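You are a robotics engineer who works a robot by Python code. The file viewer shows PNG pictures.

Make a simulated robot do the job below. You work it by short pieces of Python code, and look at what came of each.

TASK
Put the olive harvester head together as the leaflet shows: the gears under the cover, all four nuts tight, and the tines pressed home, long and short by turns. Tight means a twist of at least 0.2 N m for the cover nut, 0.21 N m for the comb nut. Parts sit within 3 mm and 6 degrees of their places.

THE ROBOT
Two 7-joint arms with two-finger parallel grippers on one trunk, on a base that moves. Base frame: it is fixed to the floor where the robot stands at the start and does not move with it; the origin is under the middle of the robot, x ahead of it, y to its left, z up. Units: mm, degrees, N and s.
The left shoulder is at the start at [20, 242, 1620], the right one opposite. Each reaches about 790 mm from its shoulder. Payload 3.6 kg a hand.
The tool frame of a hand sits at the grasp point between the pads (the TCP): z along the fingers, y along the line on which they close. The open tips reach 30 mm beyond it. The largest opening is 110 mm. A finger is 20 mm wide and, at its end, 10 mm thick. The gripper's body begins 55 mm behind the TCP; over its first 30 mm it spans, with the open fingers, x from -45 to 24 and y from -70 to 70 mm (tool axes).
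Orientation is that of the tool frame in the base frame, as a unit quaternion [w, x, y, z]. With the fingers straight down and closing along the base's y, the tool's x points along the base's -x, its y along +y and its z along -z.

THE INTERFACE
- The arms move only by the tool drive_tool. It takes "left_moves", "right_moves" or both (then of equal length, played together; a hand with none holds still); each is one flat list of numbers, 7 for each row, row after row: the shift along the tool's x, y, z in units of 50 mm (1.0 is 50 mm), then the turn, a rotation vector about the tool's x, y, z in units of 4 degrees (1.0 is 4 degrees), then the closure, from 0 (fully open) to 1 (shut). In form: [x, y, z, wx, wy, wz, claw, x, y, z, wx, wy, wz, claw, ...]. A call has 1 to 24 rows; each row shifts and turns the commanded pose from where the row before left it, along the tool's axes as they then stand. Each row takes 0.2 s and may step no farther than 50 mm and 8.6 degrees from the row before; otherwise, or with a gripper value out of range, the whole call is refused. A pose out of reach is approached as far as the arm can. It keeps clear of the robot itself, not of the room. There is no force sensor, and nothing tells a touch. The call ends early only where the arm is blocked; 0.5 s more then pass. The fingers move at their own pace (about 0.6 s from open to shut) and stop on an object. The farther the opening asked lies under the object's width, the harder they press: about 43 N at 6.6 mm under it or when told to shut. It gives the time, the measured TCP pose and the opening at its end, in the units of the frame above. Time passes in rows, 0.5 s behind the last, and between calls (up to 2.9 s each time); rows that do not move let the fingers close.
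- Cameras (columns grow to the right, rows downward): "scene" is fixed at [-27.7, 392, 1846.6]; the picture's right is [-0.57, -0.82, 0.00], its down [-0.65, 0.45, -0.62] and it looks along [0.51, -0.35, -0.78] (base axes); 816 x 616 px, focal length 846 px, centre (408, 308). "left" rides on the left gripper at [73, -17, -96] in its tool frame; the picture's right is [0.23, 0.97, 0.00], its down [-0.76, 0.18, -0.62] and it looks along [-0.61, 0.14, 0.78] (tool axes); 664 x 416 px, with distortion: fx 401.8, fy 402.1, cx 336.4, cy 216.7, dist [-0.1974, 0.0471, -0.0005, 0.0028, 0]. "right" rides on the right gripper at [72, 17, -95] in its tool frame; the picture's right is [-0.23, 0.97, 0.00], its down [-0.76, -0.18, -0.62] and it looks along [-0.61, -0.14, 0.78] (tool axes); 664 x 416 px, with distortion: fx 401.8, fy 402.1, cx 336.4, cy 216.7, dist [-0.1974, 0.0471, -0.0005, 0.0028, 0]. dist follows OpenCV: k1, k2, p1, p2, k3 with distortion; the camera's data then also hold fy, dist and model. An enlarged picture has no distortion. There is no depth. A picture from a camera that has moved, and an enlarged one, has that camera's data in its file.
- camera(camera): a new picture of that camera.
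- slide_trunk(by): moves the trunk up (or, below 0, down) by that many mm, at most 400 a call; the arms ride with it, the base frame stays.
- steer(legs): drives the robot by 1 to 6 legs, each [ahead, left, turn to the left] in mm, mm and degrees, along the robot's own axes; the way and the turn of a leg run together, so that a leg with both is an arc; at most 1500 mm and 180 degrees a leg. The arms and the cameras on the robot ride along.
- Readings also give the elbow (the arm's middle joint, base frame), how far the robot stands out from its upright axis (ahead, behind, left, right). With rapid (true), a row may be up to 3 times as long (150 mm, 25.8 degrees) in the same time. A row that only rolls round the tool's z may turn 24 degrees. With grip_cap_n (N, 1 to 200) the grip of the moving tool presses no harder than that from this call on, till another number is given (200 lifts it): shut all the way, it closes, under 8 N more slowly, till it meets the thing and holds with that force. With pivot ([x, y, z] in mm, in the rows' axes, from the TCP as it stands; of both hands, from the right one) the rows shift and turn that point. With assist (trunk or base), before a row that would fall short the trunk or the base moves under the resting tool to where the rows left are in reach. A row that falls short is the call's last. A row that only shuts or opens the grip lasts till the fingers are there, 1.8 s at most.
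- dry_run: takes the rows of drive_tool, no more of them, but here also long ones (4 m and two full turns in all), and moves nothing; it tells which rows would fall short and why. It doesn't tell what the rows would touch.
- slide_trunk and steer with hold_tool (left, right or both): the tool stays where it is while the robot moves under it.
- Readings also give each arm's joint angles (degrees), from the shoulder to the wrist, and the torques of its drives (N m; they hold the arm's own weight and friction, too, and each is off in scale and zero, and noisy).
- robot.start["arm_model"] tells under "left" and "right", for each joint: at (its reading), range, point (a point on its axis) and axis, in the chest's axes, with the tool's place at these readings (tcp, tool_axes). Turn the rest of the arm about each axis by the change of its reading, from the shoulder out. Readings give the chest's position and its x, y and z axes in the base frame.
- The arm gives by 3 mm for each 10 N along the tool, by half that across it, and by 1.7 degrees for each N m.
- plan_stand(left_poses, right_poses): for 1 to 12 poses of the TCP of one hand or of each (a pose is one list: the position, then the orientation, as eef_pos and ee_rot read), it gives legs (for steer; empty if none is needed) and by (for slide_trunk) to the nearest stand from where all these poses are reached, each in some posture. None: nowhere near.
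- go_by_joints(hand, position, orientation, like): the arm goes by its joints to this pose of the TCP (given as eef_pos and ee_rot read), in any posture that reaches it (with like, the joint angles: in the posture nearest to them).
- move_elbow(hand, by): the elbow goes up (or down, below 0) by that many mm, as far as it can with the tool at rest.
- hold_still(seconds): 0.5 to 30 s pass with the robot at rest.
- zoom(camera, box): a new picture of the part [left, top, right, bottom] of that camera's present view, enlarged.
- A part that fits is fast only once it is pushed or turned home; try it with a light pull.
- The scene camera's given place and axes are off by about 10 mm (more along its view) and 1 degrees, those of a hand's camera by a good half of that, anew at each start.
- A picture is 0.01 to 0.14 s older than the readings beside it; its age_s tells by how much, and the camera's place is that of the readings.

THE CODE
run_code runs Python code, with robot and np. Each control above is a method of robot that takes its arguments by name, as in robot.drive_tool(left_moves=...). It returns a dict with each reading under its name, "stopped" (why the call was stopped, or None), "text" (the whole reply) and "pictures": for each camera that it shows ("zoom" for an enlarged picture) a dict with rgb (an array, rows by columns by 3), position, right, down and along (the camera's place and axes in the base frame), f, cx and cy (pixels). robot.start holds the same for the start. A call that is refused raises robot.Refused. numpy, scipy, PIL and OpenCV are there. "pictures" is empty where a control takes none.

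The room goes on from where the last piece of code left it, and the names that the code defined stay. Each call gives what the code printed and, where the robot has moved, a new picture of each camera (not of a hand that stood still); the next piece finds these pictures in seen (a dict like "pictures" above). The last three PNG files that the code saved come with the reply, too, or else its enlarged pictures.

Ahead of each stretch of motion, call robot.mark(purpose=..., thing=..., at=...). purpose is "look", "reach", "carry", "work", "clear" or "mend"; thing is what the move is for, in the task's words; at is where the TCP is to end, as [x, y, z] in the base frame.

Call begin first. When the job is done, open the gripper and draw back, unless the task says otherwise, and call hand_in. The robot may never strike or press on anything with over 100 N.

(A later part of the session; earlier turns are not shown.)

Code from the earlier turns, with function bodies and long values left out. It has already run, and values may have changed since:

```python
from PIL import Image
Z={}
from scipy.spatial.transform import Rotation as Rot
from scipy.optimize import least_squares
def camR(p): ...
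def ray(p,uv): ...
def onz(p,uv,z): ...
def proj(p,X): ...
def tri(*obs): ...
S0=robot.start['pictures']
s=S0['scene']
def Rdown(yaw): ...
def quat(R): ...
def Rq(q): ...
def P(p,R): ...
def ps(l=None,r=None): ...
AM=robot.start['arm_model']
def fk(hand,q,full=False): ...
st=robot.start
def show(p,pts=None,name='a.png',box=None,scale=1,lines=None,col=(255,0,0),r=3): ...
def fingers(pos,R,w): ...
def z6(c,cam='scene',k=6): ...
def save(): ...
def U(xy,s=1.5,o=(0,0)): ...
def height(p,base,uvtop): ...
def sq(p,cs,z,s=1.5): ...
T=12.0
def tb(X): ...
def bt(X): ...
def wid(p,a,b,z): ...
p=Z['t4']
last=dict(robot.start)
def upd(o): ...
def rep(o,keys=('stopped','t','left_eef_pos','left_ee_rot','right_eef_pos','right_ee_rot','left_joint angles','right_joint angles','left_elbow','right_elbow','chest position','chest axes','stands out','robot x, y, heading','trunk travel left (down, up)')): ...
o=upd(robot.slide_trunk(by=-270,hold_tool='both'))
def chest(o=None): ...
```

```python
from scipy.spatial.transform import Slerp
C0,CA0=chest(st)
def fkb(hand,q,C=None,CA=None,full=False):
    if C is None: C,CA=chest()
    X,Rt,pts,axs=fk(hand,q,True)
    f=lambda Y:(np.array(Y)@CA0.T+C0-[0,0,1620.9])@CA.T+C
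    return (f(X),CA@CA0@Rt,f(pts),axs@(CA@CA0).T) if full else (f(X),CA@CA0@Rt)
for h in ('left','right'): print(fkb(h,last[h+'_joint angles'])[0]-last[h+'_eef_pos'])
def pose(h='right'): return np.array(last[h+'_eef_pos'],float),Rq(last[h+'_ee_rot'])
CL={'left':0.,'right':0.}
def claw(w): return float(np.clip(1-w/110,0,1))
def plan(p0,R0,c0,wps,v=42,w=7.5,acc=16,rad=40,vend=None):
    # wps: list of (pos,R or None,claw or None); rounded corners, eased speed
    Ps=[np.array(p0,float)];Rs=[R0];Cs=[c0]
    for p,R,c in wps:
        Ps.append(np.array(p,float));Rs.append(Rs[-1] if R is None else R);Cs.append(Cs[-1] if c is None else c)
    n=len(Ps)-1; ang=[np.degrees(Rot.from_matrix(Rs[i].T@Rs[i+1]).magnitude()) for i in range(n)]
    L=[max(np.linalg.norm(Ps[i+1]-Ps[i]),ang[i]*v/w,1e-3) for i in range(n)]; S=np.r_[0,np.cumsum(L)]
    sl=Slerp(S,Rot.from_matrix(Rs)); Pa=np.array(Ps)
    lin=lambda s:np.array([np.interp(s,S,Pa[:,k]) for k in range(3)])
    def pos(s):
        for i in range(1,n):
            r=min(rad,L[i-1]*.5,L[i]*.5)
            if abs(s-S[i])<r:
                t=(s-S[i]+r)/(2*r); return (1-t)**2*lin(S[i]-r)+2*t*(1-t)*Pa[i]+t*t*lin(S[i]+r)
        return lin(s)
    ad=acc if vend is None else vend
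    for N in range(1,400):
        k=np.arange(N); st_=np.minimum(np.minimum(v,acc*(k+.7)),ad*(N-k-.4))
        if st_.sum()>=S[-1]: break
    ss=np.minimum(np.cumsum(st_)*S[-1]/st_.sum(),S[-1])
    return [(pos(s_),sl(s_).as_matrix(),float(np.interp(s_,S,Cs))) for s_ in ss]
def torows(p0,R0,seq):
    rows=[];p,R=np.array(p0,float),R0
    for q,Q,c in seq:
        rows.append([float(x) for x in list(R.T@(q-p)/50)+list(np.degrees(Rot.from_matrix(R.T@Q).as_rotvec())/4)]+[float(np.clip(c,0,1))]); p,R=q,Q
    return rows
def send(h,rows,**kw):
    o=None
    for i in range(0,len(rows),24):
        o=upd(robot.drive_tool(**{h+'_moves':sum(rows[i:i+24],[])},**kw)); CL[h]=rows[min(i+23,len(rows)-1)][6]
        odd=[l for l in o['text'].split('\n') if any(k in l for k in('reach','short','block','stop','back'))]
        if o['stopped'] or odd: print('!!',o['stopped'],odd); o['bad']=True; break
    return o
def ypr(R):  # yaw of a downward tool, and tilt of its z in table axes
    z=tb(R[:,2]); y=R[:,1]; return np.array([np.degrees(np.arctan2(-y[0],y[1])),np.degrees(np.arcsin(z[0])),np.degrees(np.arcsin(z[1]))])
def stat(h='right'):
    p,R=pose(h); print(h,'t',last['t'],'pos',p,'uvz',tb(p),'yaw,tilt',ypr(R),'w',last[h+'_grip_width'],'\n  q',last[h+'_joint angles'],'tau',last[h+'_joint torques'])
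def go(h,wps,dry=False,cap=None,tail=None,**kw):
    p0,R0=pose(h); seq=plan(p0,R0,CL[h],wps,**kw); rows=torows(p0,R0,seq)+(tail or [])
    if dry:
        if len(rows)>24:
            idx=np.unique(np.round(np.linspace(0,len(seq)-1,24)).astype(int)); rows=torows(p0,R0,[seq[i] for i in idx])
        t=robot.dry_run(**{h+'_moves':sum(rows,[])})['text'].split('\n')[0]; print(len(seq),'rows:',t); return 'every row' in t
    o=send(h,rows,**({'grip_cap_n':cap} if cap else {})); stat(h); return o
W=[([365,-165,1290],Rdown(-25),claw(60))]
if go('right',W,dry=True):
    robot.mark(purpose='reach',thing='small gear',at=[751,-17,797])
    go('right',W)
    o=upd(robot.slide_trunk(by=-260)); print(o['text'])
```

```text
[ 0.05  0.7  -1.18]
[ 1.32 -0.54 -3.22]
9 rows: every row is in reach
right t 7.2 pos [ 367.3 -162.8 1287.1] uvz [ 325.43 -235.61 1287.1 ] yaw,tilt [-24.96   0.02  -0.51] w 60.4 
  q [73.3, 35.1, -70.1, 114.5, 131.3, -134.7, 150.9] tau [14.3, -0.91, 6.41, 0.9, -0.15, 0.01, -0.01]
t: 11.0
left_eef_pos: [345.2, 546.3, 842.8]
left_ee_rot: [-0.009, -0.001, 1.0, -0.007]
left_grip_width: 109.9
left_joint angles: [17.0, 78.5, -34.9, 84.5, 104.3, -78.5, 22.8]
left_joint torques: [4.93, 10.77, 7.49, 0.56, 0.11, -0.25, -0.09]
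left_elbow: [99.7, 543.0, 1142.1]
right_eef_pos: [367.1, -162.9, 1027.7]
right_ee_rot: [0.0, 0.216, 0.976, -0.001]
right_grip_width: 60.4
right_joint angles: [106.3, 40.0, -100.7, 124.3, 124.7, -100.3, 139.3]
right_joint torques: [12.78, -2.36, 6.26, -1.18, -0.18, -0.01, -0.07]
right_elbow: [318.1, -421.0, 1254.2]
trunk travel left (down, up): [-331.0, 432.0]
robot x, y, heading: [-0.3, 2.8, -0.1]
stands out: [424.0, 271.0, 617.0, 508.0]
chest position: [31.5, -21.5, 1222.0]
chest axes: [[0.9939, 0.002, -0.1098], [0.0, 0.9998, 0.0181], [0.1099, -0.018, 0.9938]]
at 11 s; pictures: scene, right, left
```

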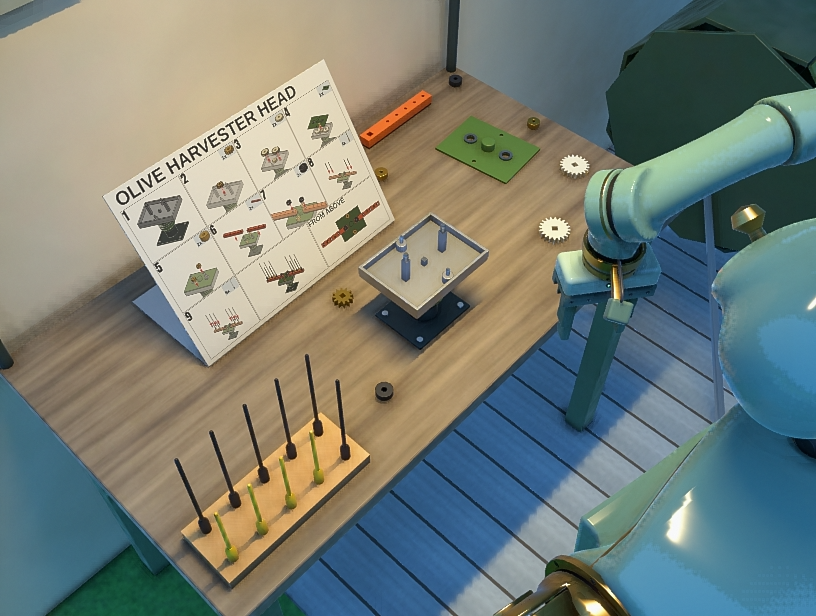

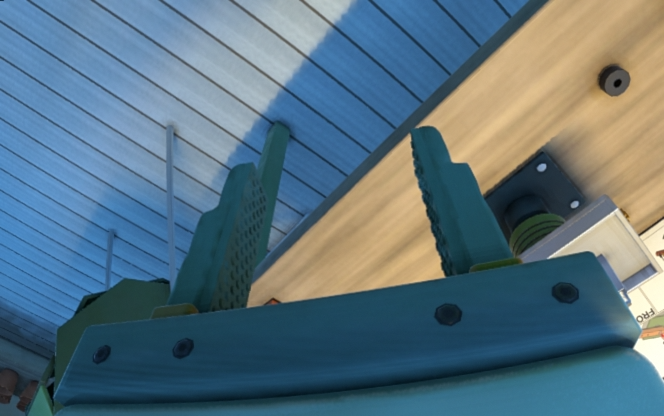

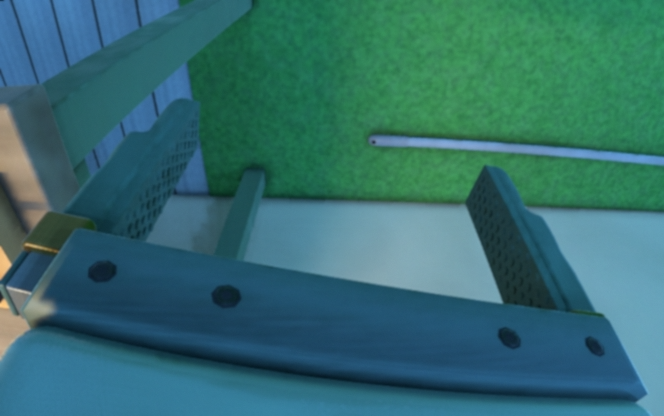

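```python
Z['r2']=seen['right']; Z['s2']=seen['scene']
print(fkb('right',last['right_joint angles'])[0]-last['right_eef_pos'])
def ik(h,p,R,q0,C=None,CA=None,wreg=.02):
    rg=np.array(AM[h]['range']); mid=rg.mean(1); half=(rg[:,1]-rg[:,0])/2
    def f(q):
        X,Rt=fkb(h,q,C,CA); return np.r_[X-p,np.degrees(Rot.from_matrix(Rt@R.T).as_rotvec())*3,wreg*20*((q-mid)/half)**3]
    r=least_squares(f,np.clip(q0,rg[:,0]+.1,rg[:,1]-.1),bounds=(rg[:,0],rg[:,1]),max_nfev=60); return r.x,np.linalg.norm(r.fun[:6])
Cr,CAr=chest()
def standC(u,v,hd,dz=0,dx=0):
    Rz=Rot.from_euler('z',T+hd,degrees=True).as_matrix(); return bt([u,v,0])+Rz@(Cr+[dx,0,dz]),Rz@CAr
def Rt(yaw,tu=0,tv=0):  # tool down with yaw; fingers lean tu deg to +u and tv deg to +v
    return Rot.from_rotvec(np.radians(bt([tv,-tu,0]))).as_matrix()@Rdown(yaw)
tests=dict(pin=([731,-172,797],Rt(84)),H=([619,-245,912],Rt(102)),Hhi=([619,-245,1000],Rt(102)),gA=([571,-531,797],Rt(55)),gB=([643,-687,797],Rt(85)),cov=([796,-619,802],Rt(18)),b2=([774,-730,797],Rt(90)),b1=([889,-423,797],Rt(102)),c1=([975,-515,800],Rt(103,8)),k2=([974,-726,797],Rt(12,15)),c2=([495,-610,800],Rt(102)),c2p=([619,-165,935],Rt(282)),k1=([554,-89,797],Rt(102)),n0=([619,-245,950],Rt(0)),n1=([619,-245,950],Rt(300)))
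for cand in ((270,-300,25),(280,-380,20),(280,-420,10),(290,-350,35)):
    C,CA=standC(*cand); print(cand,'shoulder',tb(fkb('right',last['right_joint angles'],C,CA,True)[2][1]))
    for k,(p,R) in tests.items():
        q0=np.array([80,45,-80,100,110,-100,140-(ypr(R)[0]%360 if ypr(R)[0]<-30 else ypr(R)[0])])
        q,e=ik('right',bt(p),R,q0,C,CA); print('  ',k,q.round(0),round(e,1))
```

```text
[ 1.18  0.75 -0.01]
(270, -300, 25) shoulder [ 428.17 -516.85 1213.62]
   pin [ 62.  15. -81.  75.  88. -99.  43.] 0.0
   H [  80.   29.  -96.  120.  104. -105.   61.] 0.0
   Hhi [  98.   28.  -97.  124.  120. -102.   63.] 0.0
   gA [ 17.  81. -70. 138.  54. -76.  73.] 0.0
   gB [ 20. 101. -77. 119.  67. -37.   0.] 0.0
   cov [ 32.  80. -59.  97.  93. -71.  57.] 0.0
   b2 [ 13.  91. -52.  90. 103. -52. -39.] 0.0
   b1 [ 60.  45. -71.  71.  94. -89. -14.] 0.0
   c1 [ 60.  46. -64.  51.  89. -78. -40.] 0.0
   k2 [ 52.  60. -60.  37. 101. -61.  14.] 0.0
   c2 [ -4.  94. -74. 142.  22. -58.  37.] 0.0
   c2p [  82.   15.  -92.  105.  110. -109. -119.] 0.0
   k1 [  62.   -4.  -95.   79.   87. -100.   52.] 0.0
   n0 [  99.   26. -108.  122.  109.  -90.  160.] 0.0
   n1 [  82.   29.  -91.  122.  112. -111. -133.] 0.0
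(280, -380, 20) shoulder [ 418.67 -609.81 1213.62]
   pin [ 66. -12. -84.  40.  88. -91.  29.] 0.0
   H [  80.    8.  -94.  100.  107. -106.   56.] 0.0
   Hhi [  96.    8.  -94.  104.  121. -105.   59.] 0.0
   gA [  30.   59.  -75.  135.   67. -101.   84.] 0.0
   gB [ 11.  86. -54. 125.  70. -65.  15.] 0.0
   cov [ 50.  64. -71.  98.  90. -84.  73.] 0.0
   b2 [ 37.  79. -65.  98.  92. -70. -17.] 0.0
   b1 [ 63.  25. -69.  57.  89. -94. -12.] 0.0
   c1 [ 65.  27. -63.  40.  81. -82. -36.] 0.0
   k2 [ 57.  52. -63.  50.  88. -66.  34.] 0.0
   c2 [ 27.  74. -93. 144.  44. -85.  39.] 5.2
   c2p [  79.   -6.  -88.   80.  109. -112. -127.] 0.0
   k1 [ 58. -23. -90.  52.  81. -94.  36.] 14.1
   n0 [  97.    6. -105.  102.  115.  -91.  155.] 0.0
   n1 [  81.    8.  -89.  102.  113. -114. -137.] 0.0
(280, -420, 10) shoulder [ 376.65 -670.4  1213.62]
   pin [ 67. -23. -90.  34.  84. -77.  20.] 44.1
   H [  77.  -11.  -91.   78.  106. -109.   45.] 0.0
   Hhi [  92.  -11.  -91.   82.  121. -110.   49.] 0.0
   gA [  46.   41.  -86.  125.   76. -107.   85.] 0.0
   gB [ 40.  67. -72. 120.  78. -86.  18.] 0.0
   cov [ 58.  43. -74.  87.  91. -93.  74.] 0.0
   b2 [ 51.  59. -69.  91.  91. -86. -11.] 0.0
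   b1 [ 72.  -9. -76.  11.  90. -81. -35.] 6.7
   c1 [ 73.   1. -77.  11.  87. -68. -50.] 22.7
   k2 [ 65.  25. -53.  25.  74. -69.  26.] 0.0
   c2 [  24.   57.  -78.  140.   62. -107.   34.] 0.0
   c2p [  80.  -23.  -90.   61.  105. -103. -144.] 15.2
   k1 [ 54. -23. -90.  58.  69. -80.  27.] 75.1
   n0 [  89.  -11.  -97.   81.  115. -101.  146.] 0.0
   n1 [  78.  -11.  -86.   81.  111. -117. -149.] 0.0
(290, -350, 35) shoulder [ 483.42 -536.09 1213.62]
   pin [ 61.  20. -81.  81.  88. -99.  54.] 0.0
   H [  80.   30.  -97.  123.  103. -105.   72.] 0.0
   Hhi [  99.   29.  -98.  127.  119. -102.   74.] 0.0
   gA [  9.  78. -73. 144.  44. -82.  94.] 0.0
   gB [ 12. 104. -85. 128.  31. -31.  40.] 0.0
   cov [ 12.  93. -53. 110.  85. -53.  70.] 0.0
   b2 [ 19. 102. -77. 104.  94. -31. -28.] 0.0
   b1 [ 54.  58. -71.  86.  93. -85.  -2.] 0.0
   c1 [ 53.  63. -69.  73.  90. -73. -24.] 0.0
   k2 [ 34.  82. -66.  66. 103. -45.  32.] 0.0
   c2 [  1.  85. -94. 144.   9. -71.  60.] 5.7
   c2p [  83.   17.  -93.  107.  110. -108. -110.] 0.0
   k1 [  62.   -3.  -92.   77.   87. -100.   59.] 0.0
   n0 [ 106.   25. -116.  125.  108.  -81.  169.] 0.0
   n1 [  84.   30.  -93.  125.  111. -109. -122.] 0.0
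at 11 s; pictures: none, as the robot has not moved
```

```python
robot.mark(purpose='reach',thing='small gear',at=[751,-17,797])
o=upd(robot.steer(legs=[[231,-344,36]])); print(o['text']); stat('right'); stat('left')
```

```text
t: 14.3
left_eef_pos: [281.7, 388.9, 839.7]
left_ee_rot: [-0.007, -0.313, 0.95, -0.008]
left_grip_width: 109.9
left_joint angles: [15.0, 82.7, -35.4, 91.3, 103.3, -75.7, 27.3]
left_joint torques: [5.33, 10.99, 8.13, 0.07, 0.1, -0.25, -0.06]
left_elbow: [75.1, 238.6, 1161.8]
right_eef_pos: [719.0, -168.2, 1025.7]
right_ee_rot: [-0.001, -0.099, 0.995, -0.003]
right_grip_width: 60.4
right_joint angles: [106.1, 44.5, -100.4, 127.6, 123.8, -100.0, 138.2]
right_joint torques: [12.65, -1.76, 6.16, -0.76, -0.1, 0.01, -0.05]
right_elbow: [829.0, -434.9, 1246.1]
trunk travel left (down, up): [-332.0, 431.0]
robot x, y, heading: [328.1, -258.6, 36.2]
stands out: [427.0, 285.0, 618.0, 507.0]
chest position: [361.7, -232.2, 1218.3]
chest axes: [[0.7995, 0.5884, -0.1206], [-0.5927, 0.8054, 0.0003], [0.0973, 0.0712, 0.9927]]
right t 14.3 pos [ 719.  -168.2 1025.7] uvz [ 668.32 -314.01 1025.7 ] yaw,tilt [11.36 -0.15 -0.33] w 60.4 
  q [106.1, 44.5, -100.4, 127.6, 123.8, -100.0, 138.2] tau [12.65, -1.76, 6.16, -0.76, -0.1, 0.01, -0.05]
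left t 14.3 pos [281.7 388.9 839.7] uvz [356.4  321.83 839.7 ] yaw,tilt [36.48 -0.7  -1.  ] w 109.9 
  q [15.0, 82.7, -35.4, 91.3, 103.3, -75.7, 27.3] tau [5.33, 10.99, 8.13, 0.07, 0.1, -0.25, -0.06]
at 14 s; pictures: scene, right, left
```

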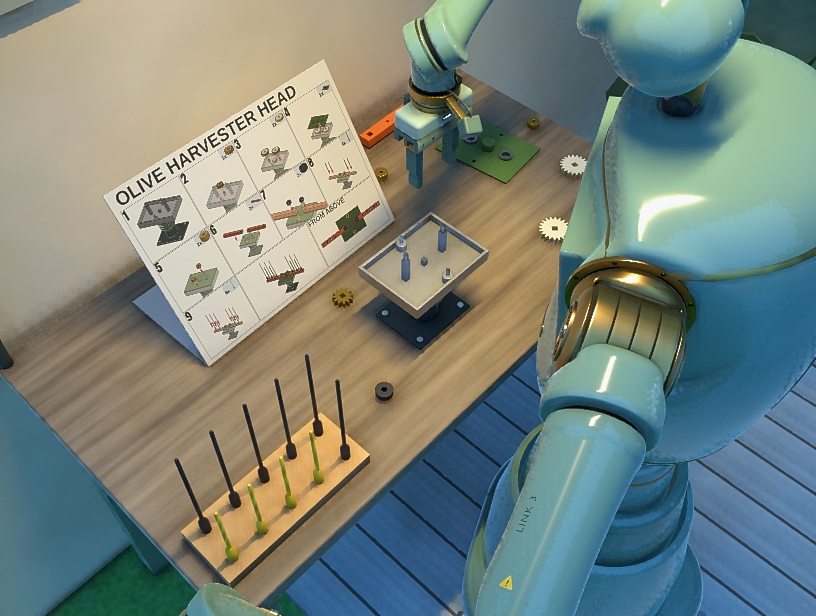

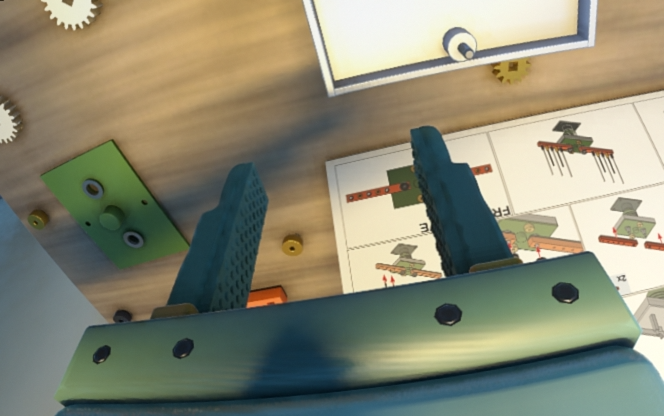

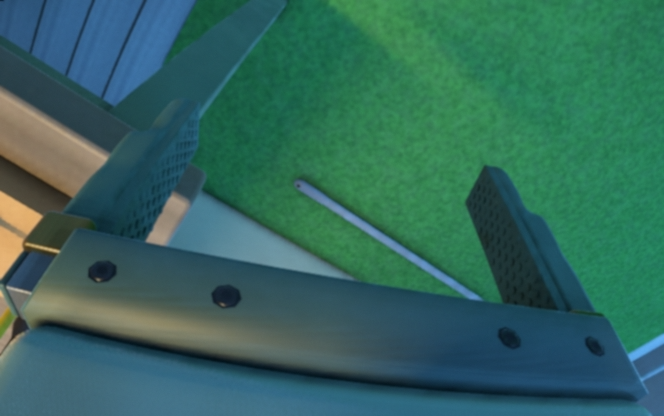

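```python
def snap(cam,box=None,c=None,k=3):
    if box is not None: p=robot.zoom(camera=cam,box=[float(b) for b in box])['pictures']['zoom']
    elif c is not None: p=z6(c,cam,k)
    else: p=robot.camera(camera=cam)['pictures'][cam]
    p=dict(p); p['cam']=cam; p['t']=last['t']
    if cam!='scene': p['tool']=pose(cam)
    return p
Z['r3']=seen['right'];Z['s3']=seen['scene']
Z['r3a']=snap('right',box=[290,0,620,200]); Z['r3b']=snap('right',box=[0,110,330,335]); Z['s3g']=snap('scene',c=(440,135),k=6)
show(Z['r3a'],name='a.png',scale=2);show(Z['r3b'],name='b.png',scale=2);show(Z['s3g'],name='c.png',scale=1.5)
```

```text
at 14 s; pictures: a.png, b.png, c.png
```

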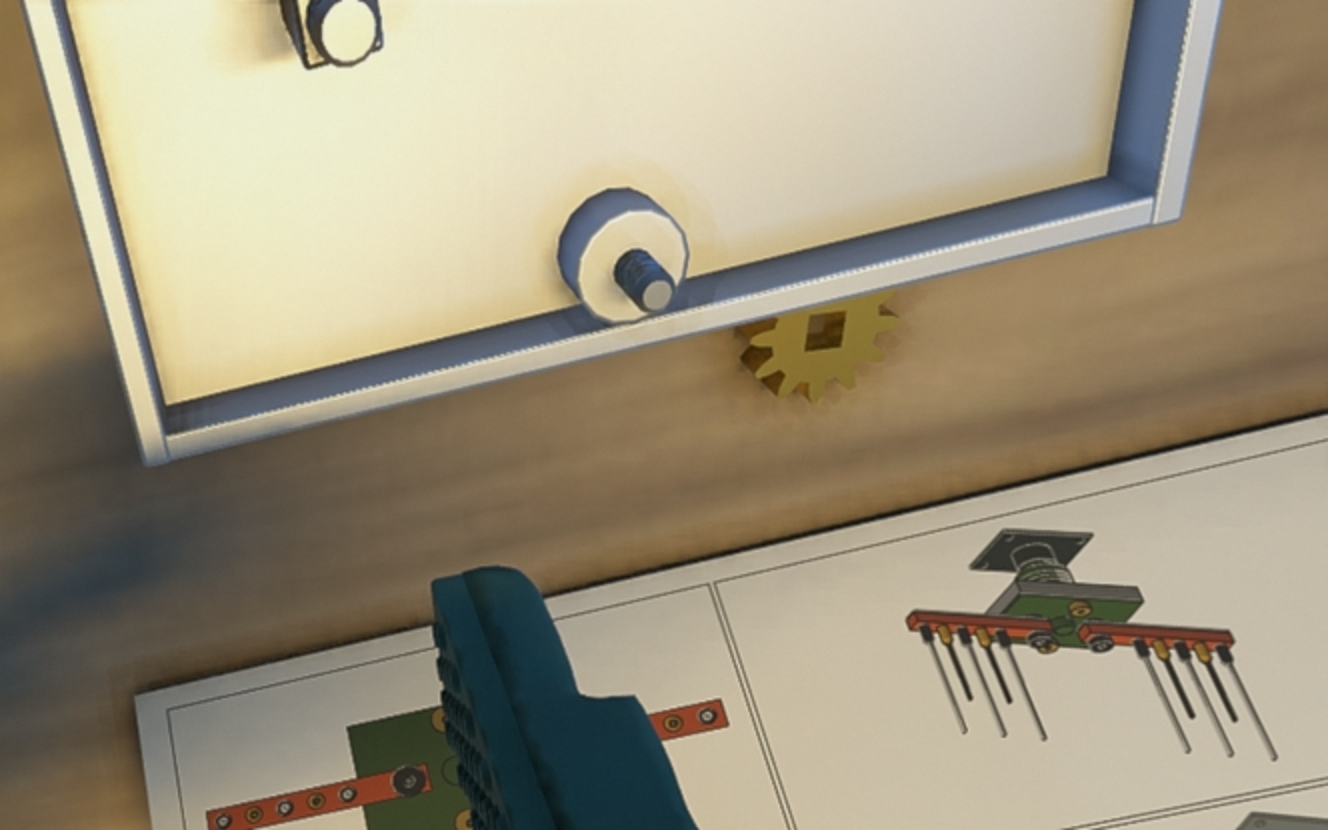

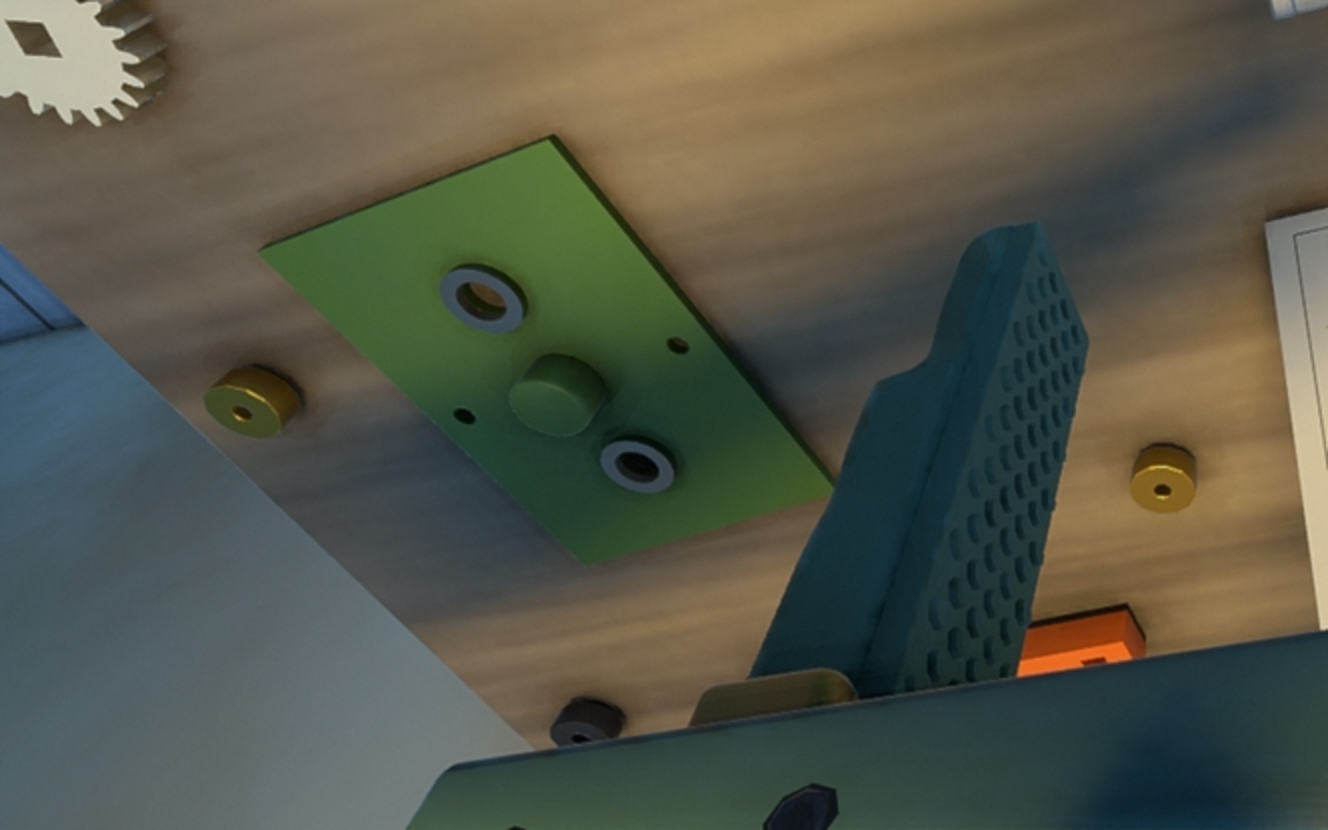

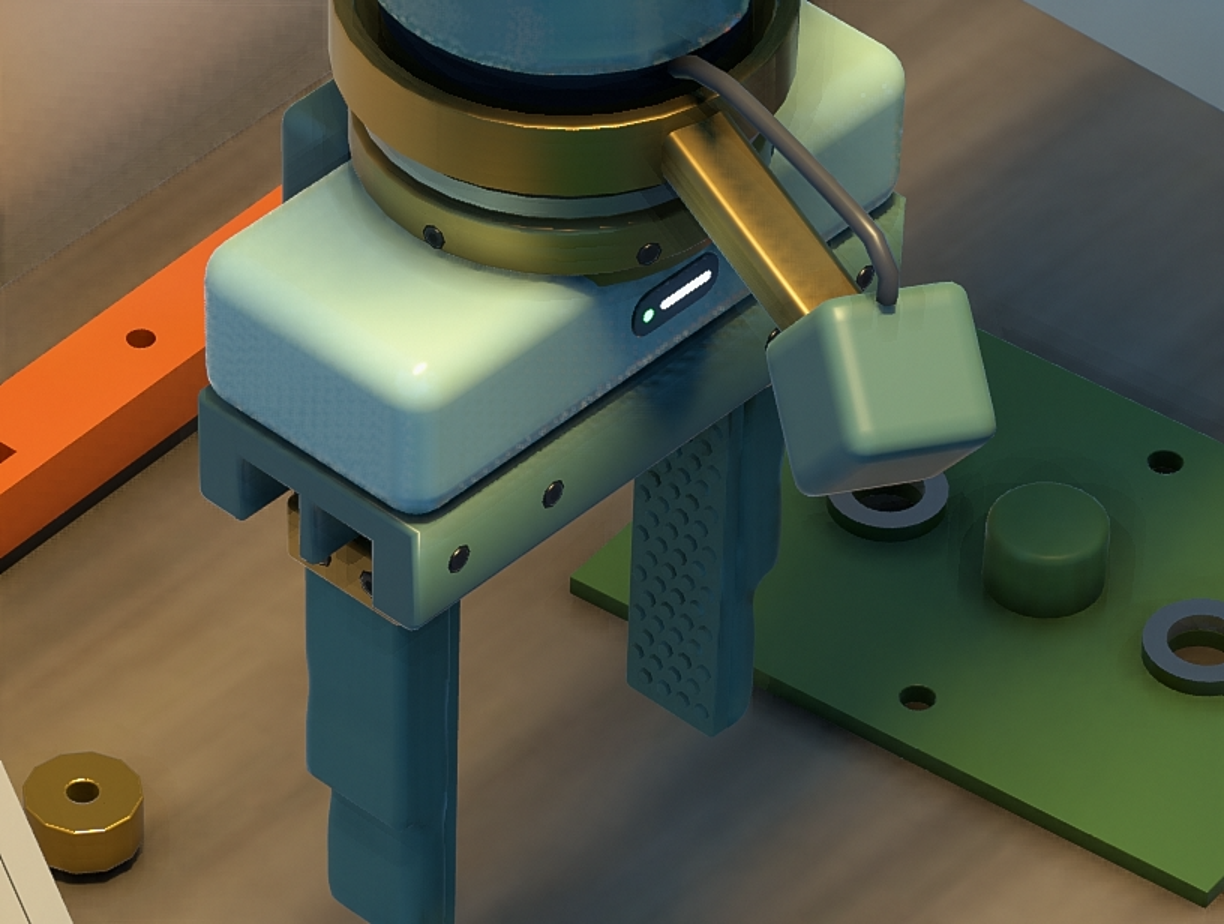

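```python
Z['r0']=S0['right']; Z['l0']=S0['left']
OBS=[]  # (picture key, cam, group, point name, uv, sigma_px)
def add(key,cam,grp,s,sig=1.0,**pts):
    global OBS
    OBS=[o for o in OBS if not(o[0]==key and o[3] in pts)]
    for n,xy in pts.items(): OBS.append((key,cam,grp,n,U(xy,s),sig))
add('h6','scene',0,1.5,ha=(672,9),hb=(1197,358),hc=(556,897),hd=(21,509),fa=(672,88),sF=(409,230),sN=(829,521),shR=(783,128),shL=(449,388),mot=(614,434),leaf=(349,83),frame=(306,78))
add('pin6','scene',0,1.5,pin=(546,512)); add('gears6','scene',0,1.5,gA=(548,753),gB=(727,180))
add('cov6','scene',0,1.5,c1=(459,171),c2=(1083,465),c3=(774,777),c4=(138,461),h1=(733,344),h2=(485.5,579),r1=(455.5,370),r2=(772,522),b2=(1024,219))
add('comb6','scene',0,1.5,b1=(443,818),cq1=(341.5,480)); add('blk2','scene',0,1.5,k2=(481.5,358.5)); add('tines','scene',0,1,k1=(635.5,106.5),rk1=(482,163),rk2=(601,266),rk3=(264,574),rk4=(145,451))
add('r3a','right','r3',2,ha=(147,466),hd=(1180,219),fa=(165,406),fd=(1108,176),sF=(657,294),shR=(349,31),pin=(825,330),leaf=(135,696),frame=(167,711))
add('r3b','right','r3',2,gB=(35,39),c2=(260,251),c3=(550,139),c1=(588,566),h1=(464,416),h2=(678,345),r2=(481,301),r1=(637,466),b2=(242,413),b1=(1163,490))
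add('r_house','right','r0',1,sN=(290,277),k1=(469.5,64.5),mot=(306,311.5))
add('r_gear','right','r0',1,gA=(514,154),gB=(375,302),c3=(583,302)); add('r_tine','right','r0',1,k1=(123,361),rk2=(328,162),rk1=(332,352))
add('r2','right','r2',1,.7,k1=(619,83)); add('r1','right','r1',1,.7,gA=(228,300),k1=(571,177))
add('l_tine','left','l0',1,rk2=(127,77),rk3=(494,87),rk4=(521,232),pin=(81,367))
# nominal mounts
def mount(p,pos,R): return R.T@(p['position']-pos),R.T@camR(p)
MR=mount(Z['r3'],*pose('right')); ML=mount(seen['left'],*pose('left')); print(MR,mount(Z['r0'],np.array(st['right_eef_pos']),Rq(st['right_ee_rot'])),ML)
```

```text
(array([ 71.79,  16.49, -94.41]), array([[-0.23, -0.76, -0.61],
       [ 0.97, -0.18, -0.14],
       [-0.  , -0.62,  0.78]])) (array([ 71.59,  16.32, -93.44]), array([[-0.23, -0.76, -0.61],
       [ 0.97, -0.17, -0.14],
       [ 0.  , -0.62,  0.78]])) (array([ 73.72, -15.62, -95.6 ]), array([[ 0.23, -0.76, -0.61],
       [ 0.97,  0.18,  0.14],
       [-0.  , -0.62,  0.78]]))
at 14 s; pictures: none, as the robot has not moved
```

```python
o=robot.camera(camera='right'); print(o['text']); print(o.keys()); p=o['pictures']['right']; np.set_printoptions(precision=4); print(p['position'],p['right'],p['along'],Z['r3']['position'],Z['r3a']['position'],Z['r3b']['position'],Z['r3b']['right'])
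for k,pos,q in (('r0',st['right_eef_pos'],st['right_ee_rot']),('r1',(367.5,-180.4,1022.7),[0.004,-0.003,1.0,-0.003]),('r2',(367.1,-162.9,1027.7),[0,.216,.976,-.001]),('r3',last['right_eef_pos'],last['right_ee_rot'])):
    a,b=mount(Z[k],np.array(pos),Rq(q)); print(k,a,np.degrees(Rot.from_matrix(b@MR[1].T).as_rotvec()),b[:,2])
np.set_printoptions(precision=2)
```

```text
taken
dict_keys(['stopped', 'text', 'taken', 'pictures'])
[ 645.5 -165.6 1120.2] [ 0.0311  0.9995 -0.0046] [ 0.6227 -0.023  -0.7821] [ 645.5 -165.6 1120.2] [ 645.5 -165.6 1120.2] [ 645.5 -165.6 1120.2] [ 0.0311  0.9995 -0.0046]
r0 [ 71.5896  16.3155 -93.4414] [ 0.24    0.197  -0.1277] [-0.6056 -0.1427  0.7829]
r1 [ 70.8463  16.964  -94.2724] [ 0.0486 -0.0672  0.0179] [-0.6089 -0.1416  0.7805]
r2 [ 71.5756  19.3156 -95.4689] [ 0.0658 -0.0059  0.0881] [-0.6079 -0.1426  0.7811]
r3 [ 71.7908  16.4865 -94.4115] [0. 0. 0.] [-0.608  -0.1407  0.7814]
at 14 s; pictures: none, as the robot has not moved
```

```python
D={'scene':np.zeros(6),'right':np.zeros(6),'left':np.zeros(6)}; G={}; PT={}
def corr(p,d,g=None):
    R=camR(p); pos=np.array(p['position'],float)
    if g is not None: R=Rot.from_rotvec(np.radians(g[3:])).as_matrix()@R; pos=pos+g[:3]
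    pos=pos+R@d[:3]; R=R@Rot.from_rotvec(np.radians(d[3:])).as_matrix()
    q=dict(p); q.update(position=pos,right=R[:,0],down=R[:,1],along=R[:,2]); return q
LEVEL=[(['ha','hb','hc','hd'],0),(['c1','c2','c3','c4','h1','h2'],0),(['gA','gB'],0),(['b1','b2'],0),(['k1','k2'],0),(['rk1','rk2','rk3','rk4'],0),(['fa','fd'],0),(['sF','sN'],0),(['shL','shR'],0),(['r1','r2'],0)]
OFFS=[('gA','c1',8,.5),('pin','gA',0,.4),('b1','gA',2,1.5),('k1','gA',2,1.5),('cq1','gA',9,1)]
EXTRA=[]
def BA(sp=.6,sr=.08,verbose=True):
    names=sorted({o[3] for o in OBS}); grps=sorted({o[2] for o in OBS if o[1]!='scene'})
    for n in names:
        if n not in PT:
            ob=[(corr(Z[o[0]],D[o[1]]),o[4]) for o in OBS if o[3]==n]
            PT[n]=tri(*ob)[0] if len({(o[1],o[2]) for o in OBS if o[3]==n})>1 else onz(*ob[0],{'h':893,'s':920,'f':881,'m':893}.get(n[0],780))
    def un(x):
        d={c:x[6*i:6*i+6] for i,c in enumerate(D)}; g={c:x[18+6*i:24+6*i] for i,c in enumerate(grps)}; P_=dict(zip(names,x[18+6*len(grps):].reshape(-1,3))); return d,g,P_
    keys=sorted({(o[0],o[1],str(o[2])) for o in OBS}); by={k:[o for o in OBS if o[0]==k[0]] for k in keys}
    def f(x,det=False):
        d,g,P_=un(x); r=[]
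        for k in keys:
            q=corr(Z[k[0]],d[k[1]],g.get(k[2])); e=(np.atleast_2d(proj(q,[P_[o[3]] for o in by[k]]))-[o[4] for o in by[k]])
            if det: print(k[0],{o[3]:tuple(np.round(v,1).tolist()) for o,v in zip(by[k],e) if np.linalg.norm(v)>1.2*o[5]},'rms',np.sqrt((e**2).mean()).round(2))
            r.append((e/np.array([o[5] for o in by[k]])[:,None]).ravel())
        r+=[d['scene']/[8,8,12,.8,.8,.8],d['right']/[3,3,4,.5,.5,.5],d['left']/[3,3,4,.5,.5,.5]]+[g[c]/np.array([sp]*3+[sr]*3) for c in grps]
        for L,_ in LEVEL:
            z=np.array([P_[n][2] for n in L if n in P_]); r.append((z-z.mean())/.15 if len(z) else z)
        r.append([(P_[a][2]-P_[b][2]-dz)/sg for a,b,dz,sg in OFFS if a in P_ and b in P_])
        for fn in EXTRA: r.append(fn(d,g,P_))
        return np.concatenate([np.ravel(a) for a in r])
    x0=np.r_[np.concatenate(list(D.values())),np.concatenate([G.get(c,np.zeros(6)) for c in grps]),np.concatenate([PT[n] for n in names])]
    s_=least_squares(f,x0,loss='soft_l1',f_scale=2,x_scale='jac',max_nfev=40); d,g,P_=un(s_.x); D.update(d);G.update(g);PT.update(P_)
    if verbose:
        f(s_.x,True); cov=np.linalg.pinv(s_.jac.T@s_.jac); sd=np.sqrt(np.diag(cov))
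        for i,c in enumerate(D): print(c,D[c],'+-',sd[6*i:6*i+6])
        for c in grps: print(c,G[c])
BA()
for n in PT: print(n,tb(PT[n]))
```

```text
blk2 {} rms 0.01
comb6 {} rms 0.14
cov6 {'c2': (-0.1, -5.4), 'c4': (-0.0, 4.6), 'r1': (-0.0, -72.5), 'r2': (-0.0, 74.2)} rms 24.52
gears6 {} rms 0.31
h6 {'shR': (-1.7, 10.3)} rms 2.15
l_tine {'rk2': (1.9, 0.2), 'rk3': (-1.4, 0.2), 'rk4': (0.8, -1.0), 'pin': (-1.4, 0.4)} rms 1.08
pin6 {} rms 0.43
r1 {} rms 0.35
r2 {} rms 0.26
r3a {'shR': (-3.4, 0.3)} rms 0.86
r3b {'c2': (-1.9, 2.1), 'r2': (25.4, -12.0), 'r1': (-11.9, 26.7)} rms 9.09
r_gear {} rms 0.51
r_house {'sN': (0.8, 1.2)} rms 0.6
r_tine {} rms 0.59
tines {} rms 0.59
scene [-0.4  -0.21  1.31  0.02 -0.01 -0.14] +- [3.94 3.82 3.83 0.16 0.18 0.2 ]
right [-2.11 -1.24 -0.66  0.1   0.16  0.06] +- [2.31 2.45 3.01 0.16 0.16 0.19]
left [ 0.07  1.73  1.28 -0.46 -0.19 -0.46] +- [2.43 2.75 3.29 0.31 0.24 0.27]
l0 [ 0.03 -0.02 -0.08 -0.02 -0.03 -0.  ]
r0 [-0.11  0.32  0.59  0.07 -0.03 -0.01]
r1 [-0.17 -0.22 -0.32 -0.04  0.04 -0.  ]
r2 [-0.2   0.2  -0.06  0.02  0.03  0.02]
r3 [-0.01 -1.62 -0.53  0.1  -0.04  0.06]
b1 [ 892.25 -424.86  778.53]
b2 [ 777.89 -732.93  778.53]
c1 [ 885.03 -670.34  768.52]
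c2 [ 725.96 -688.34  770.33]
c3 [ 712.19 -568.79  768.48]
c4 [ 871.47 -550.71  766.83]
cq1 [ 976.41 -479.79  785.18]
fa [ 676.07 -320.57  880.52]
fd [ 676.   -169.06  880.54]
frame [ 797.22 -350.36  775.49]
gA [ 572.96 -531.62  776.86]
gB [ 645.8  -687.88  776.9 ]
h1 [ 804.22 -667.35  768.49]
h2 [ 793.95 -573.62  768.48]
ha [ 680.5  -324.85  893.87]
hb [ 560.5  -324.95  893.87]
hc [ 559.89 -166.03  893.88]
hd [ 680.2  -164.85  893.86]
k1 [554.68 -88.9  779.72]
k2 [ 976.78 -727.2   779.73]
leaf [ 793.75 -358.91  770.1 ]
mot [ 620.61 -245.29  892.97]
pin [ 731.49 -172.22  776.81]
r1 [ 933.21 -733.23  678.55]
r2 [ 797.83 -685.7   677.45]
rk1 [590.1    6.4  785.88]
rk2 [489.48   5.88 785.94]
rk3 [489.07 257.3  785.89]
rk4 [590.05 257.95 785.9 ]
sF [ 667.76 -245.05  908.28]
sN [ 573.15 -245.35  908.27]
shL [ 623.9  -208.7   931.51]
shR [ 621.39 -285.79  931.7 ]
at 14 s; pictures: none, as the robot has not moved
```

```python
for n,z in dict(r1=773,r2=773,c2=769,c4=769,shR=936.5,shL=936.5).items():
    o=[o for o in OBS if o[3]==n and o[1]=='scene'][0]; PT[n]=onz(Z[o[0]],o[4],z)
BA(verbose=False);BA()
for n in PT: print(n,tb(PT[n]),end='; ')
```

```text
blk2 {} rms 0.0
comb6 {} rms 0.02
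cov6 {} rms 0.19
gears6 {} rms 0.24
h6 {} rms 0.15
l_tine {'rk3': (-1.5, 0.3)} rms 0.79
pin6 {} rms 0.22
r1 {} rms 0.33
r2 {} rms 0.22
r3a {} rms 0.2
r3b {} rms 0.41
r_gear {} rms 0.33
r_house {'sN': (0.6, 1.2)} rms 0.55
r_tine {} rms 0.33
tines {} rms 0.49
scene [-1.17 -0.67  4.35  0.07  0.01 -0.24] +- [3.7  3.68 3.83 0.16 0.17 0.17]
right [-1.35 -0.82 -4.61 -0.03  0.35  0.06] +- [2.23 2.42 3.31 0.16 0.14 0.18]
left [-1.32 -0.7   1.67 -0.58 -0.35 -0.7 ] +- [2.45 2.6  3.34 0.3  0.24 0.26]
l0 [ 0.01 -0.05 -0.05 -0.01 -0.02  0.01]
r0 [ 0.11  0.22  0.44  0.07 -0.04 -0.03]
r1 [ 0.06 -0.21 -0.15 -0.04  0.   -0.  ]
r2 [-0.18  0.15 -0.07  0.01  0.02  0.02]
r3 [-0.02 -0.11 -0.15 -0.02  0.    0.01]
b1 [ 888.79 -420.54  785.34]; b2 [ 775.89 -726.76  785.35]; c1 [ 882.53 -664.98  774.9 ]; c2 [ 724.1  -682.78  774.9 ]; c3 [ 710.66 -564.16  774.91]; c4 [ 868.98 -546.19  774.91]; cq1 [ 972.38 -474.93  791.88]; fa [ 674.72 -317.78  885.31]; fd [ 674.4  -166.69  885.31]; frame [ 795.11 -347.33  781.21]; gA [ 572.4  -527.7   782.88]; gB [ 645.11 -683.07  782.86]; h1 [ 802.21 -662.03  774.91]; h2 [ 791.82 -568.83  774.91]; ha [ 678.98 -321.88  898.9 ]; hb [ 559.84 -322.17  898.9 ]; hc [ 558.94 -164.16  898.9 ]; hd [ 678.38 -162.76  898.91]; k1 [553.27 -86.99 786.06]; k2 [ 973.74 -721.4   786.06]; leaf [ 791.7  -355.85  775.84]; mot [ 619.27 -242.71  898.27]; pin [ 729.28 -170.21  782.84]; r1 [ 834.04 -607.46  782.49]; r2 [ 755.13 -616.59  782.49]; rk1 [587.92   7.69 793.08]; rk2 [488.09   7.06 793.12]; rk3 [487.26 256.32 793.09]; rk4 [587.19 257.07 793.1 ]; sF [ 666.19 -242.52  913.15]; sN [ 572.32 -243.02  913.11]; shL [ 619.57 -203.25  941.01]; shR [ 619.47 -282.65  941.01];
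at 14 s; pictures: none, as the robot has not moved
```

```python
Z['f60a']=snap('right',box=[195,150,355,250]); Z['f60b']=snap('right',box=[360,110,520,210])
def cat(ps,name,scale=1,horiz=True):
    ims=[p if isinstance(p,Image.Image) else Image.fromarray(p['rgb']) for p in ps]; ims=[i.resize((int(i.width*scale),int(i.height*scale)),Image.BICUBIC) for i in ims]
    W_=sum(i.width for i in ims) if horiz else max(i.width for i in ims); H_=max(i.height for i in ims) if horiz else sum(i.height for i in ims)
    im=Image.new('RGB',(W_,H_)); o=0
    for i in ims: im.paste(i,(o,0) if horiz else (0,o)); o+=i.width if horiz else i.height
    im.save(name)
def br(p,g=.6):
    q=dict(p); q['rgb']=(255*(p['rgb']/255.)**g).astype(np.uint8); return q
cat([br(Z['f60a']),br(Z['f60b'])],'a.png'); show(br(Z['r_gear']),name='b.png',scale=2); show(br(Z['r_house']),name='c.png',scale=2)
```

```text
at 14 s; pictures: a.png, b.png, c.png
```

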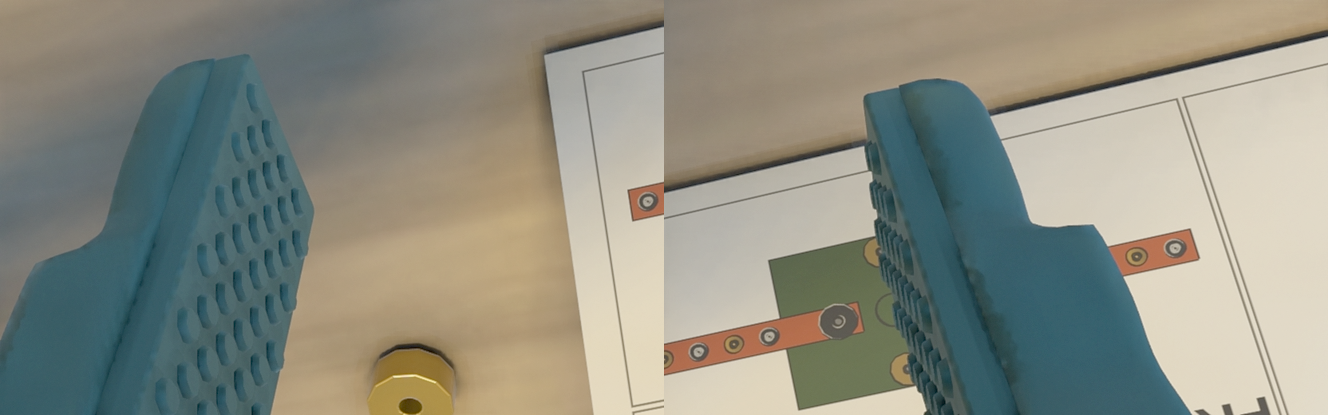

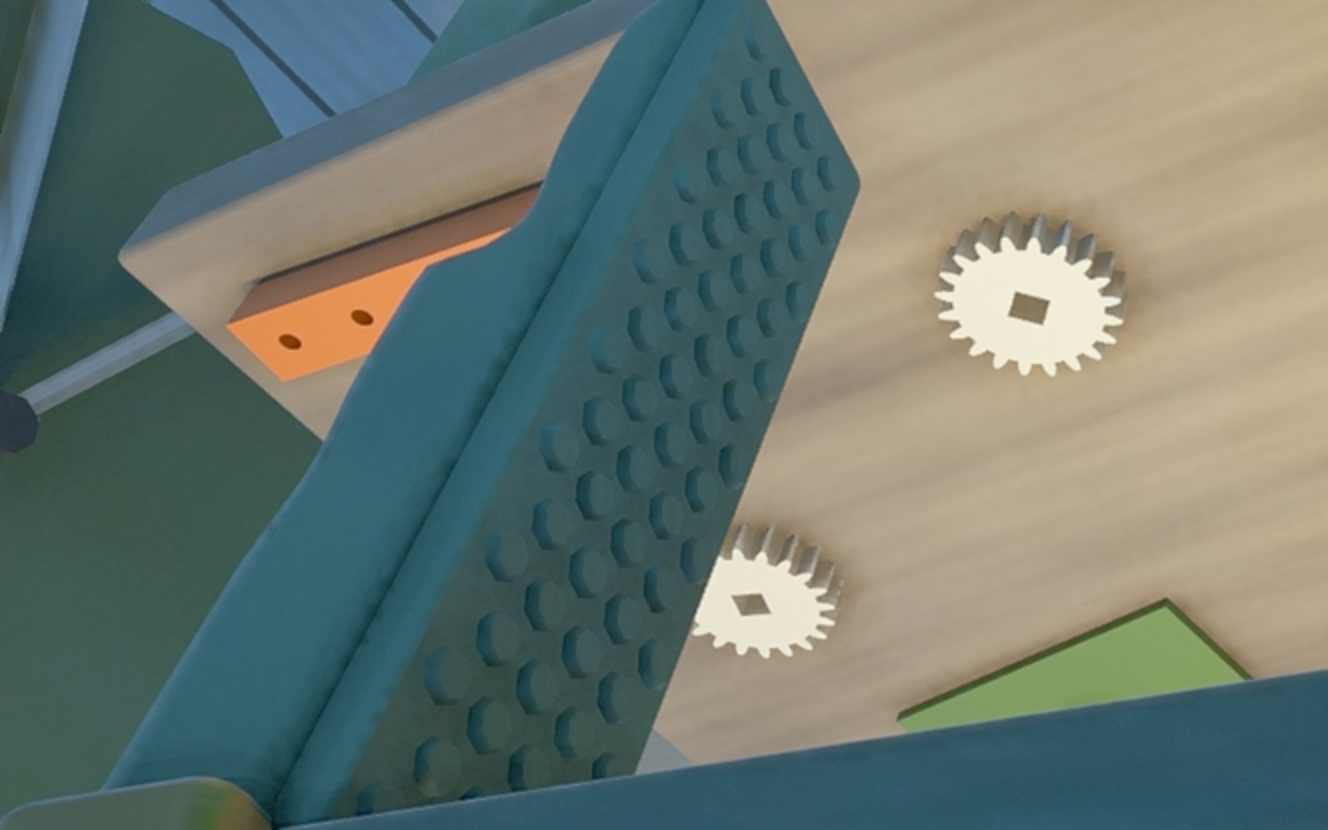

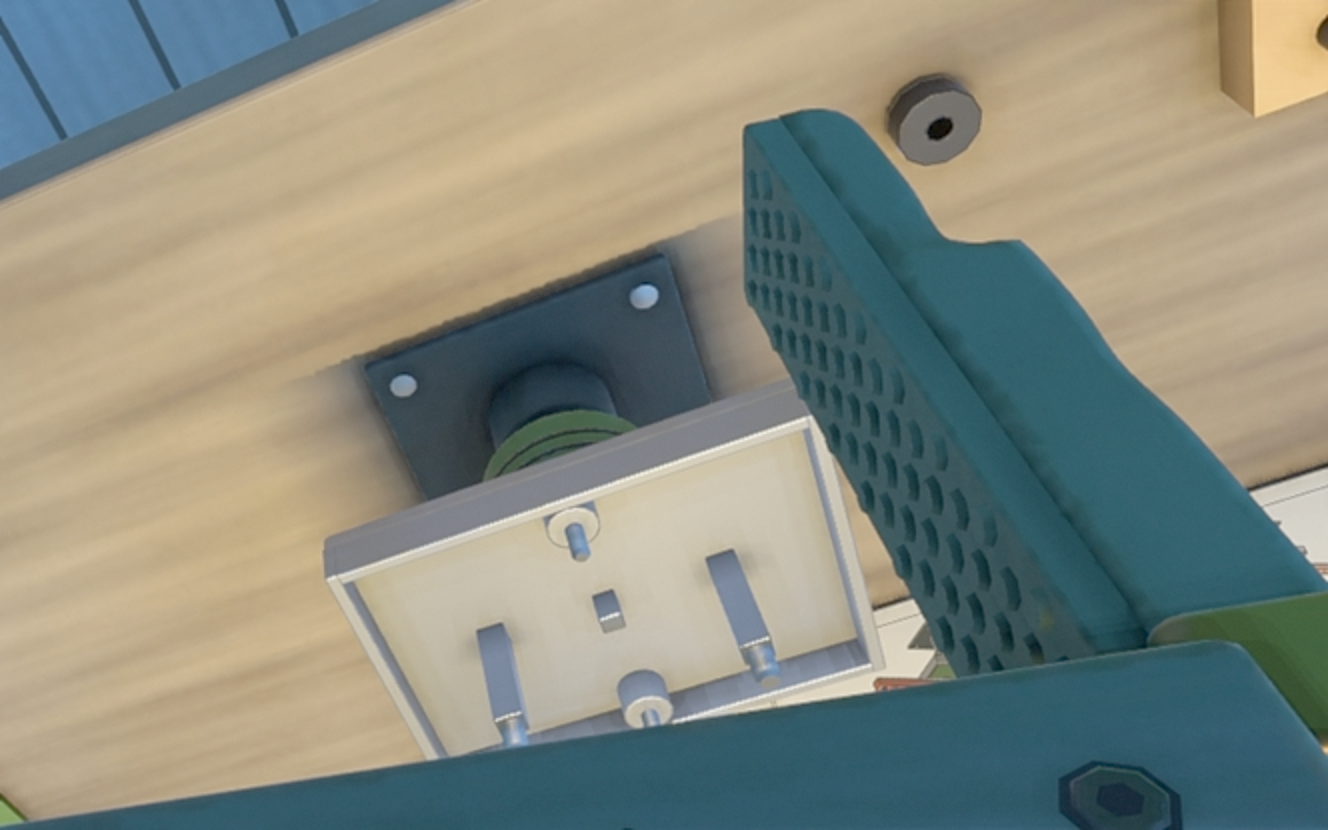

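```python
MN={'right':(np.array([71.65,16.8,-94.7]),None),'left':(np.array([73.,-16.8,-95.7]),None)}
def nomR(sg,al):
    al=np.array(al,float); al/=np.linalg.norm(al); r=np.array([-sg*abs(al[1]),abs(al[0]),0]); r/=np.linalg.norm(r); return np.c_[r,np.cross(al,r),al]
MN['right']=(MN['right'][0],nomR(1,[-.6078,-.1420,.7813])); MN['left']=(MN['left'][0],nomR(-1,[-.6078,.1420,.7813])); print(MN['right'][1],MR[1])
def intool(p,h='right'):  # same picture, camera placed in the tool frame (uncorrected)
    q=dict(p); t,R=MN[h]; q.update(position=t,right=R[:,0],down=R[:,1],along=R[:,2]); return q
FO=[('f60a',(249,54),1,(1,-1),60.4),('f60a',(315,207),1,(-1,-1),60.4),('f60b',(200,95),1,(1,1),60.4),('r_gear',(861,181),2,(-1,-1),109.8),('r_house',(744,127),2,(1,1),109.8),('r_house',(745,302),2,(-1,1),109.8)]
def fit_f(x):
    d=x[:6];a,e,z=x[6:]; return np.concatenate([proj(corr(intool(Z[k]),d),[sx*a,sy*(w/2+e),z])-U(uv,s_) for k,uv,s_,(sx,sy),w in FO]+[d[:3]/5,(d[3:]-D['right'][3:])/.15,[(a-10)/.5,(e-.3)/.5,(z-30)/.3]])
r=least_squares(fit_f,np.r_[D['right'],10,0,30]); print(r.x,r.fun[:12]); FP=r.x[6:]
EXTRA=[lambda d,g,P_:np.concatenate([(proj(corr(intool(Z[k]),d['right']),[sx*FP[0],sy*(w/2+FP[1]),FP[2]])-U(uv,s_))/3 for k,uv,s_,(sx,sy),w in FO])]
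add('r_house','right','r0',2,hb=(326,579),hd=(886,668),shL=(767,681),sN=(581,557),mot=(612,623),k1=(939,129))
BA()
for n in PT: print(n,tb(PT[n]),end='; ')
```

```text
[[-0.23 -0.76 -0.61]
 [ 0.97 -0.18 -0.14]
 [ 0.   -0.62  0.78]] [[-0.23 -0.76 -0.61]
 [ 0.97 -0.18 -0.14]
 [-0.   -0.62  0.78]]
[ -0.46  -0.97 -13.95  -0.1    0.36  -0.21   9.61   0.6   30.04] [ 0.63 -1.54 -0.57  2.4  -0.32  1.07  0.1  -0.15  0.31  0.09  0.03 -3.82]
blk2 {} rms 0.0
comb6 {} rms 0.03
cov6 {} rms 0.19
gears6 {} rms 0.17
h6 {} rms 0.14
l_tine {'rk3': (-1.3, 0.2)} rms 0.77
pin6 {} rms 0.19
r1 {} rms 0.26
r2 {} rms 0.41
r3a {} rms 0.19
r3b {} rms 0.4
r_gear {} rms 0.3
r_house {} rms 0.25
r_tine {} rms 0.29
tines {} rms 0.45
scene [-0.75  0.4  -0.9   0.16  0.09 -0.18] +- [2.99 2.92 2.8  0.14 0.14 0.13]
right [ -0.2   -1.04 -13.64  -0.13   0.23   0.08] +- [0.37 0.43 0.62 0.14 0.12 0.13]
left [ 0.12 -0.71 -2.18 -0.52 -0.58 -0.77] +- [2.29 2.52 3.12 0.29 0.22 0.23]
l0 [-0.05 -0.01  0.02 -0.02 -0.02  0.  ]
r0 [ 0.18  0.29  0.31  0.12 -0.04 -0.04]
r1 [ 0.15 -0.15 -0.06 -0.03 -0.01 -0.  ]
r2 [-0.21 -0.28 -0.27 -0.04  0.04 -0.01]
r3 [-0.07  0.14  0.    0.01  0.02  0.02]
b1 [ 882.8  -418.37  793.71]; b2 [ 769.98 -723.94  793.72]; c1 [ 876.61 -662.67  783.11]; c2 [ 718.44 -680.08  783.11]; c3 [ 705.11 -561.55  783.12]; c4 [ 863.12 -543.98  783.11]; cq1 [ 966.31 -473.    800.07]; fa [ 669.36 -315.37  893.17]; fd [ 669.18 -164.82  893.17]; frame [ 789.39 -345.13  789.58]; gA [ 567.18 -524.83  791.07]; gB [ 639.58 -680.19  791.05]; h1 [ 796.43 -659.53  783.12]; h2 [ 786.11 -566.4   783.12]; ha [ 673.65 -319.5   906.61]; hb [ 554.83 -319.57  906.61]; hc [ 554.05 -161.89  906.61]; hd [ 673.21 -160.76  906.61]; k1 [548.31 -84.85 794.37]; k2 [ 967.5  -719.1   794.37]; leaf [ 785.98 -353.63  784.23]; mot [ 614.13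 -240.36  905.98]; pin [ 723.98 -168.43  790.98]; r1 [ 828.23 -605.09  790.66]; r2 [ 749.46 -614.03  790.66]; rk1 [583.08   9.4  801.22]; rk2 [483.62   8.98 801.25]; rk3 [483.09 257.25 801.22]; rk4 [582.48 257.83 801.24]; sF [ 660.9  -240.26  920.91]; sN [ 567.34 -240.51  920.9 ]; shL [ 614.46 -200.99  948.53]; shR [ 614.28 -280.19  948.54];
at 14 s; pictures: none, as the robot has not moved
```

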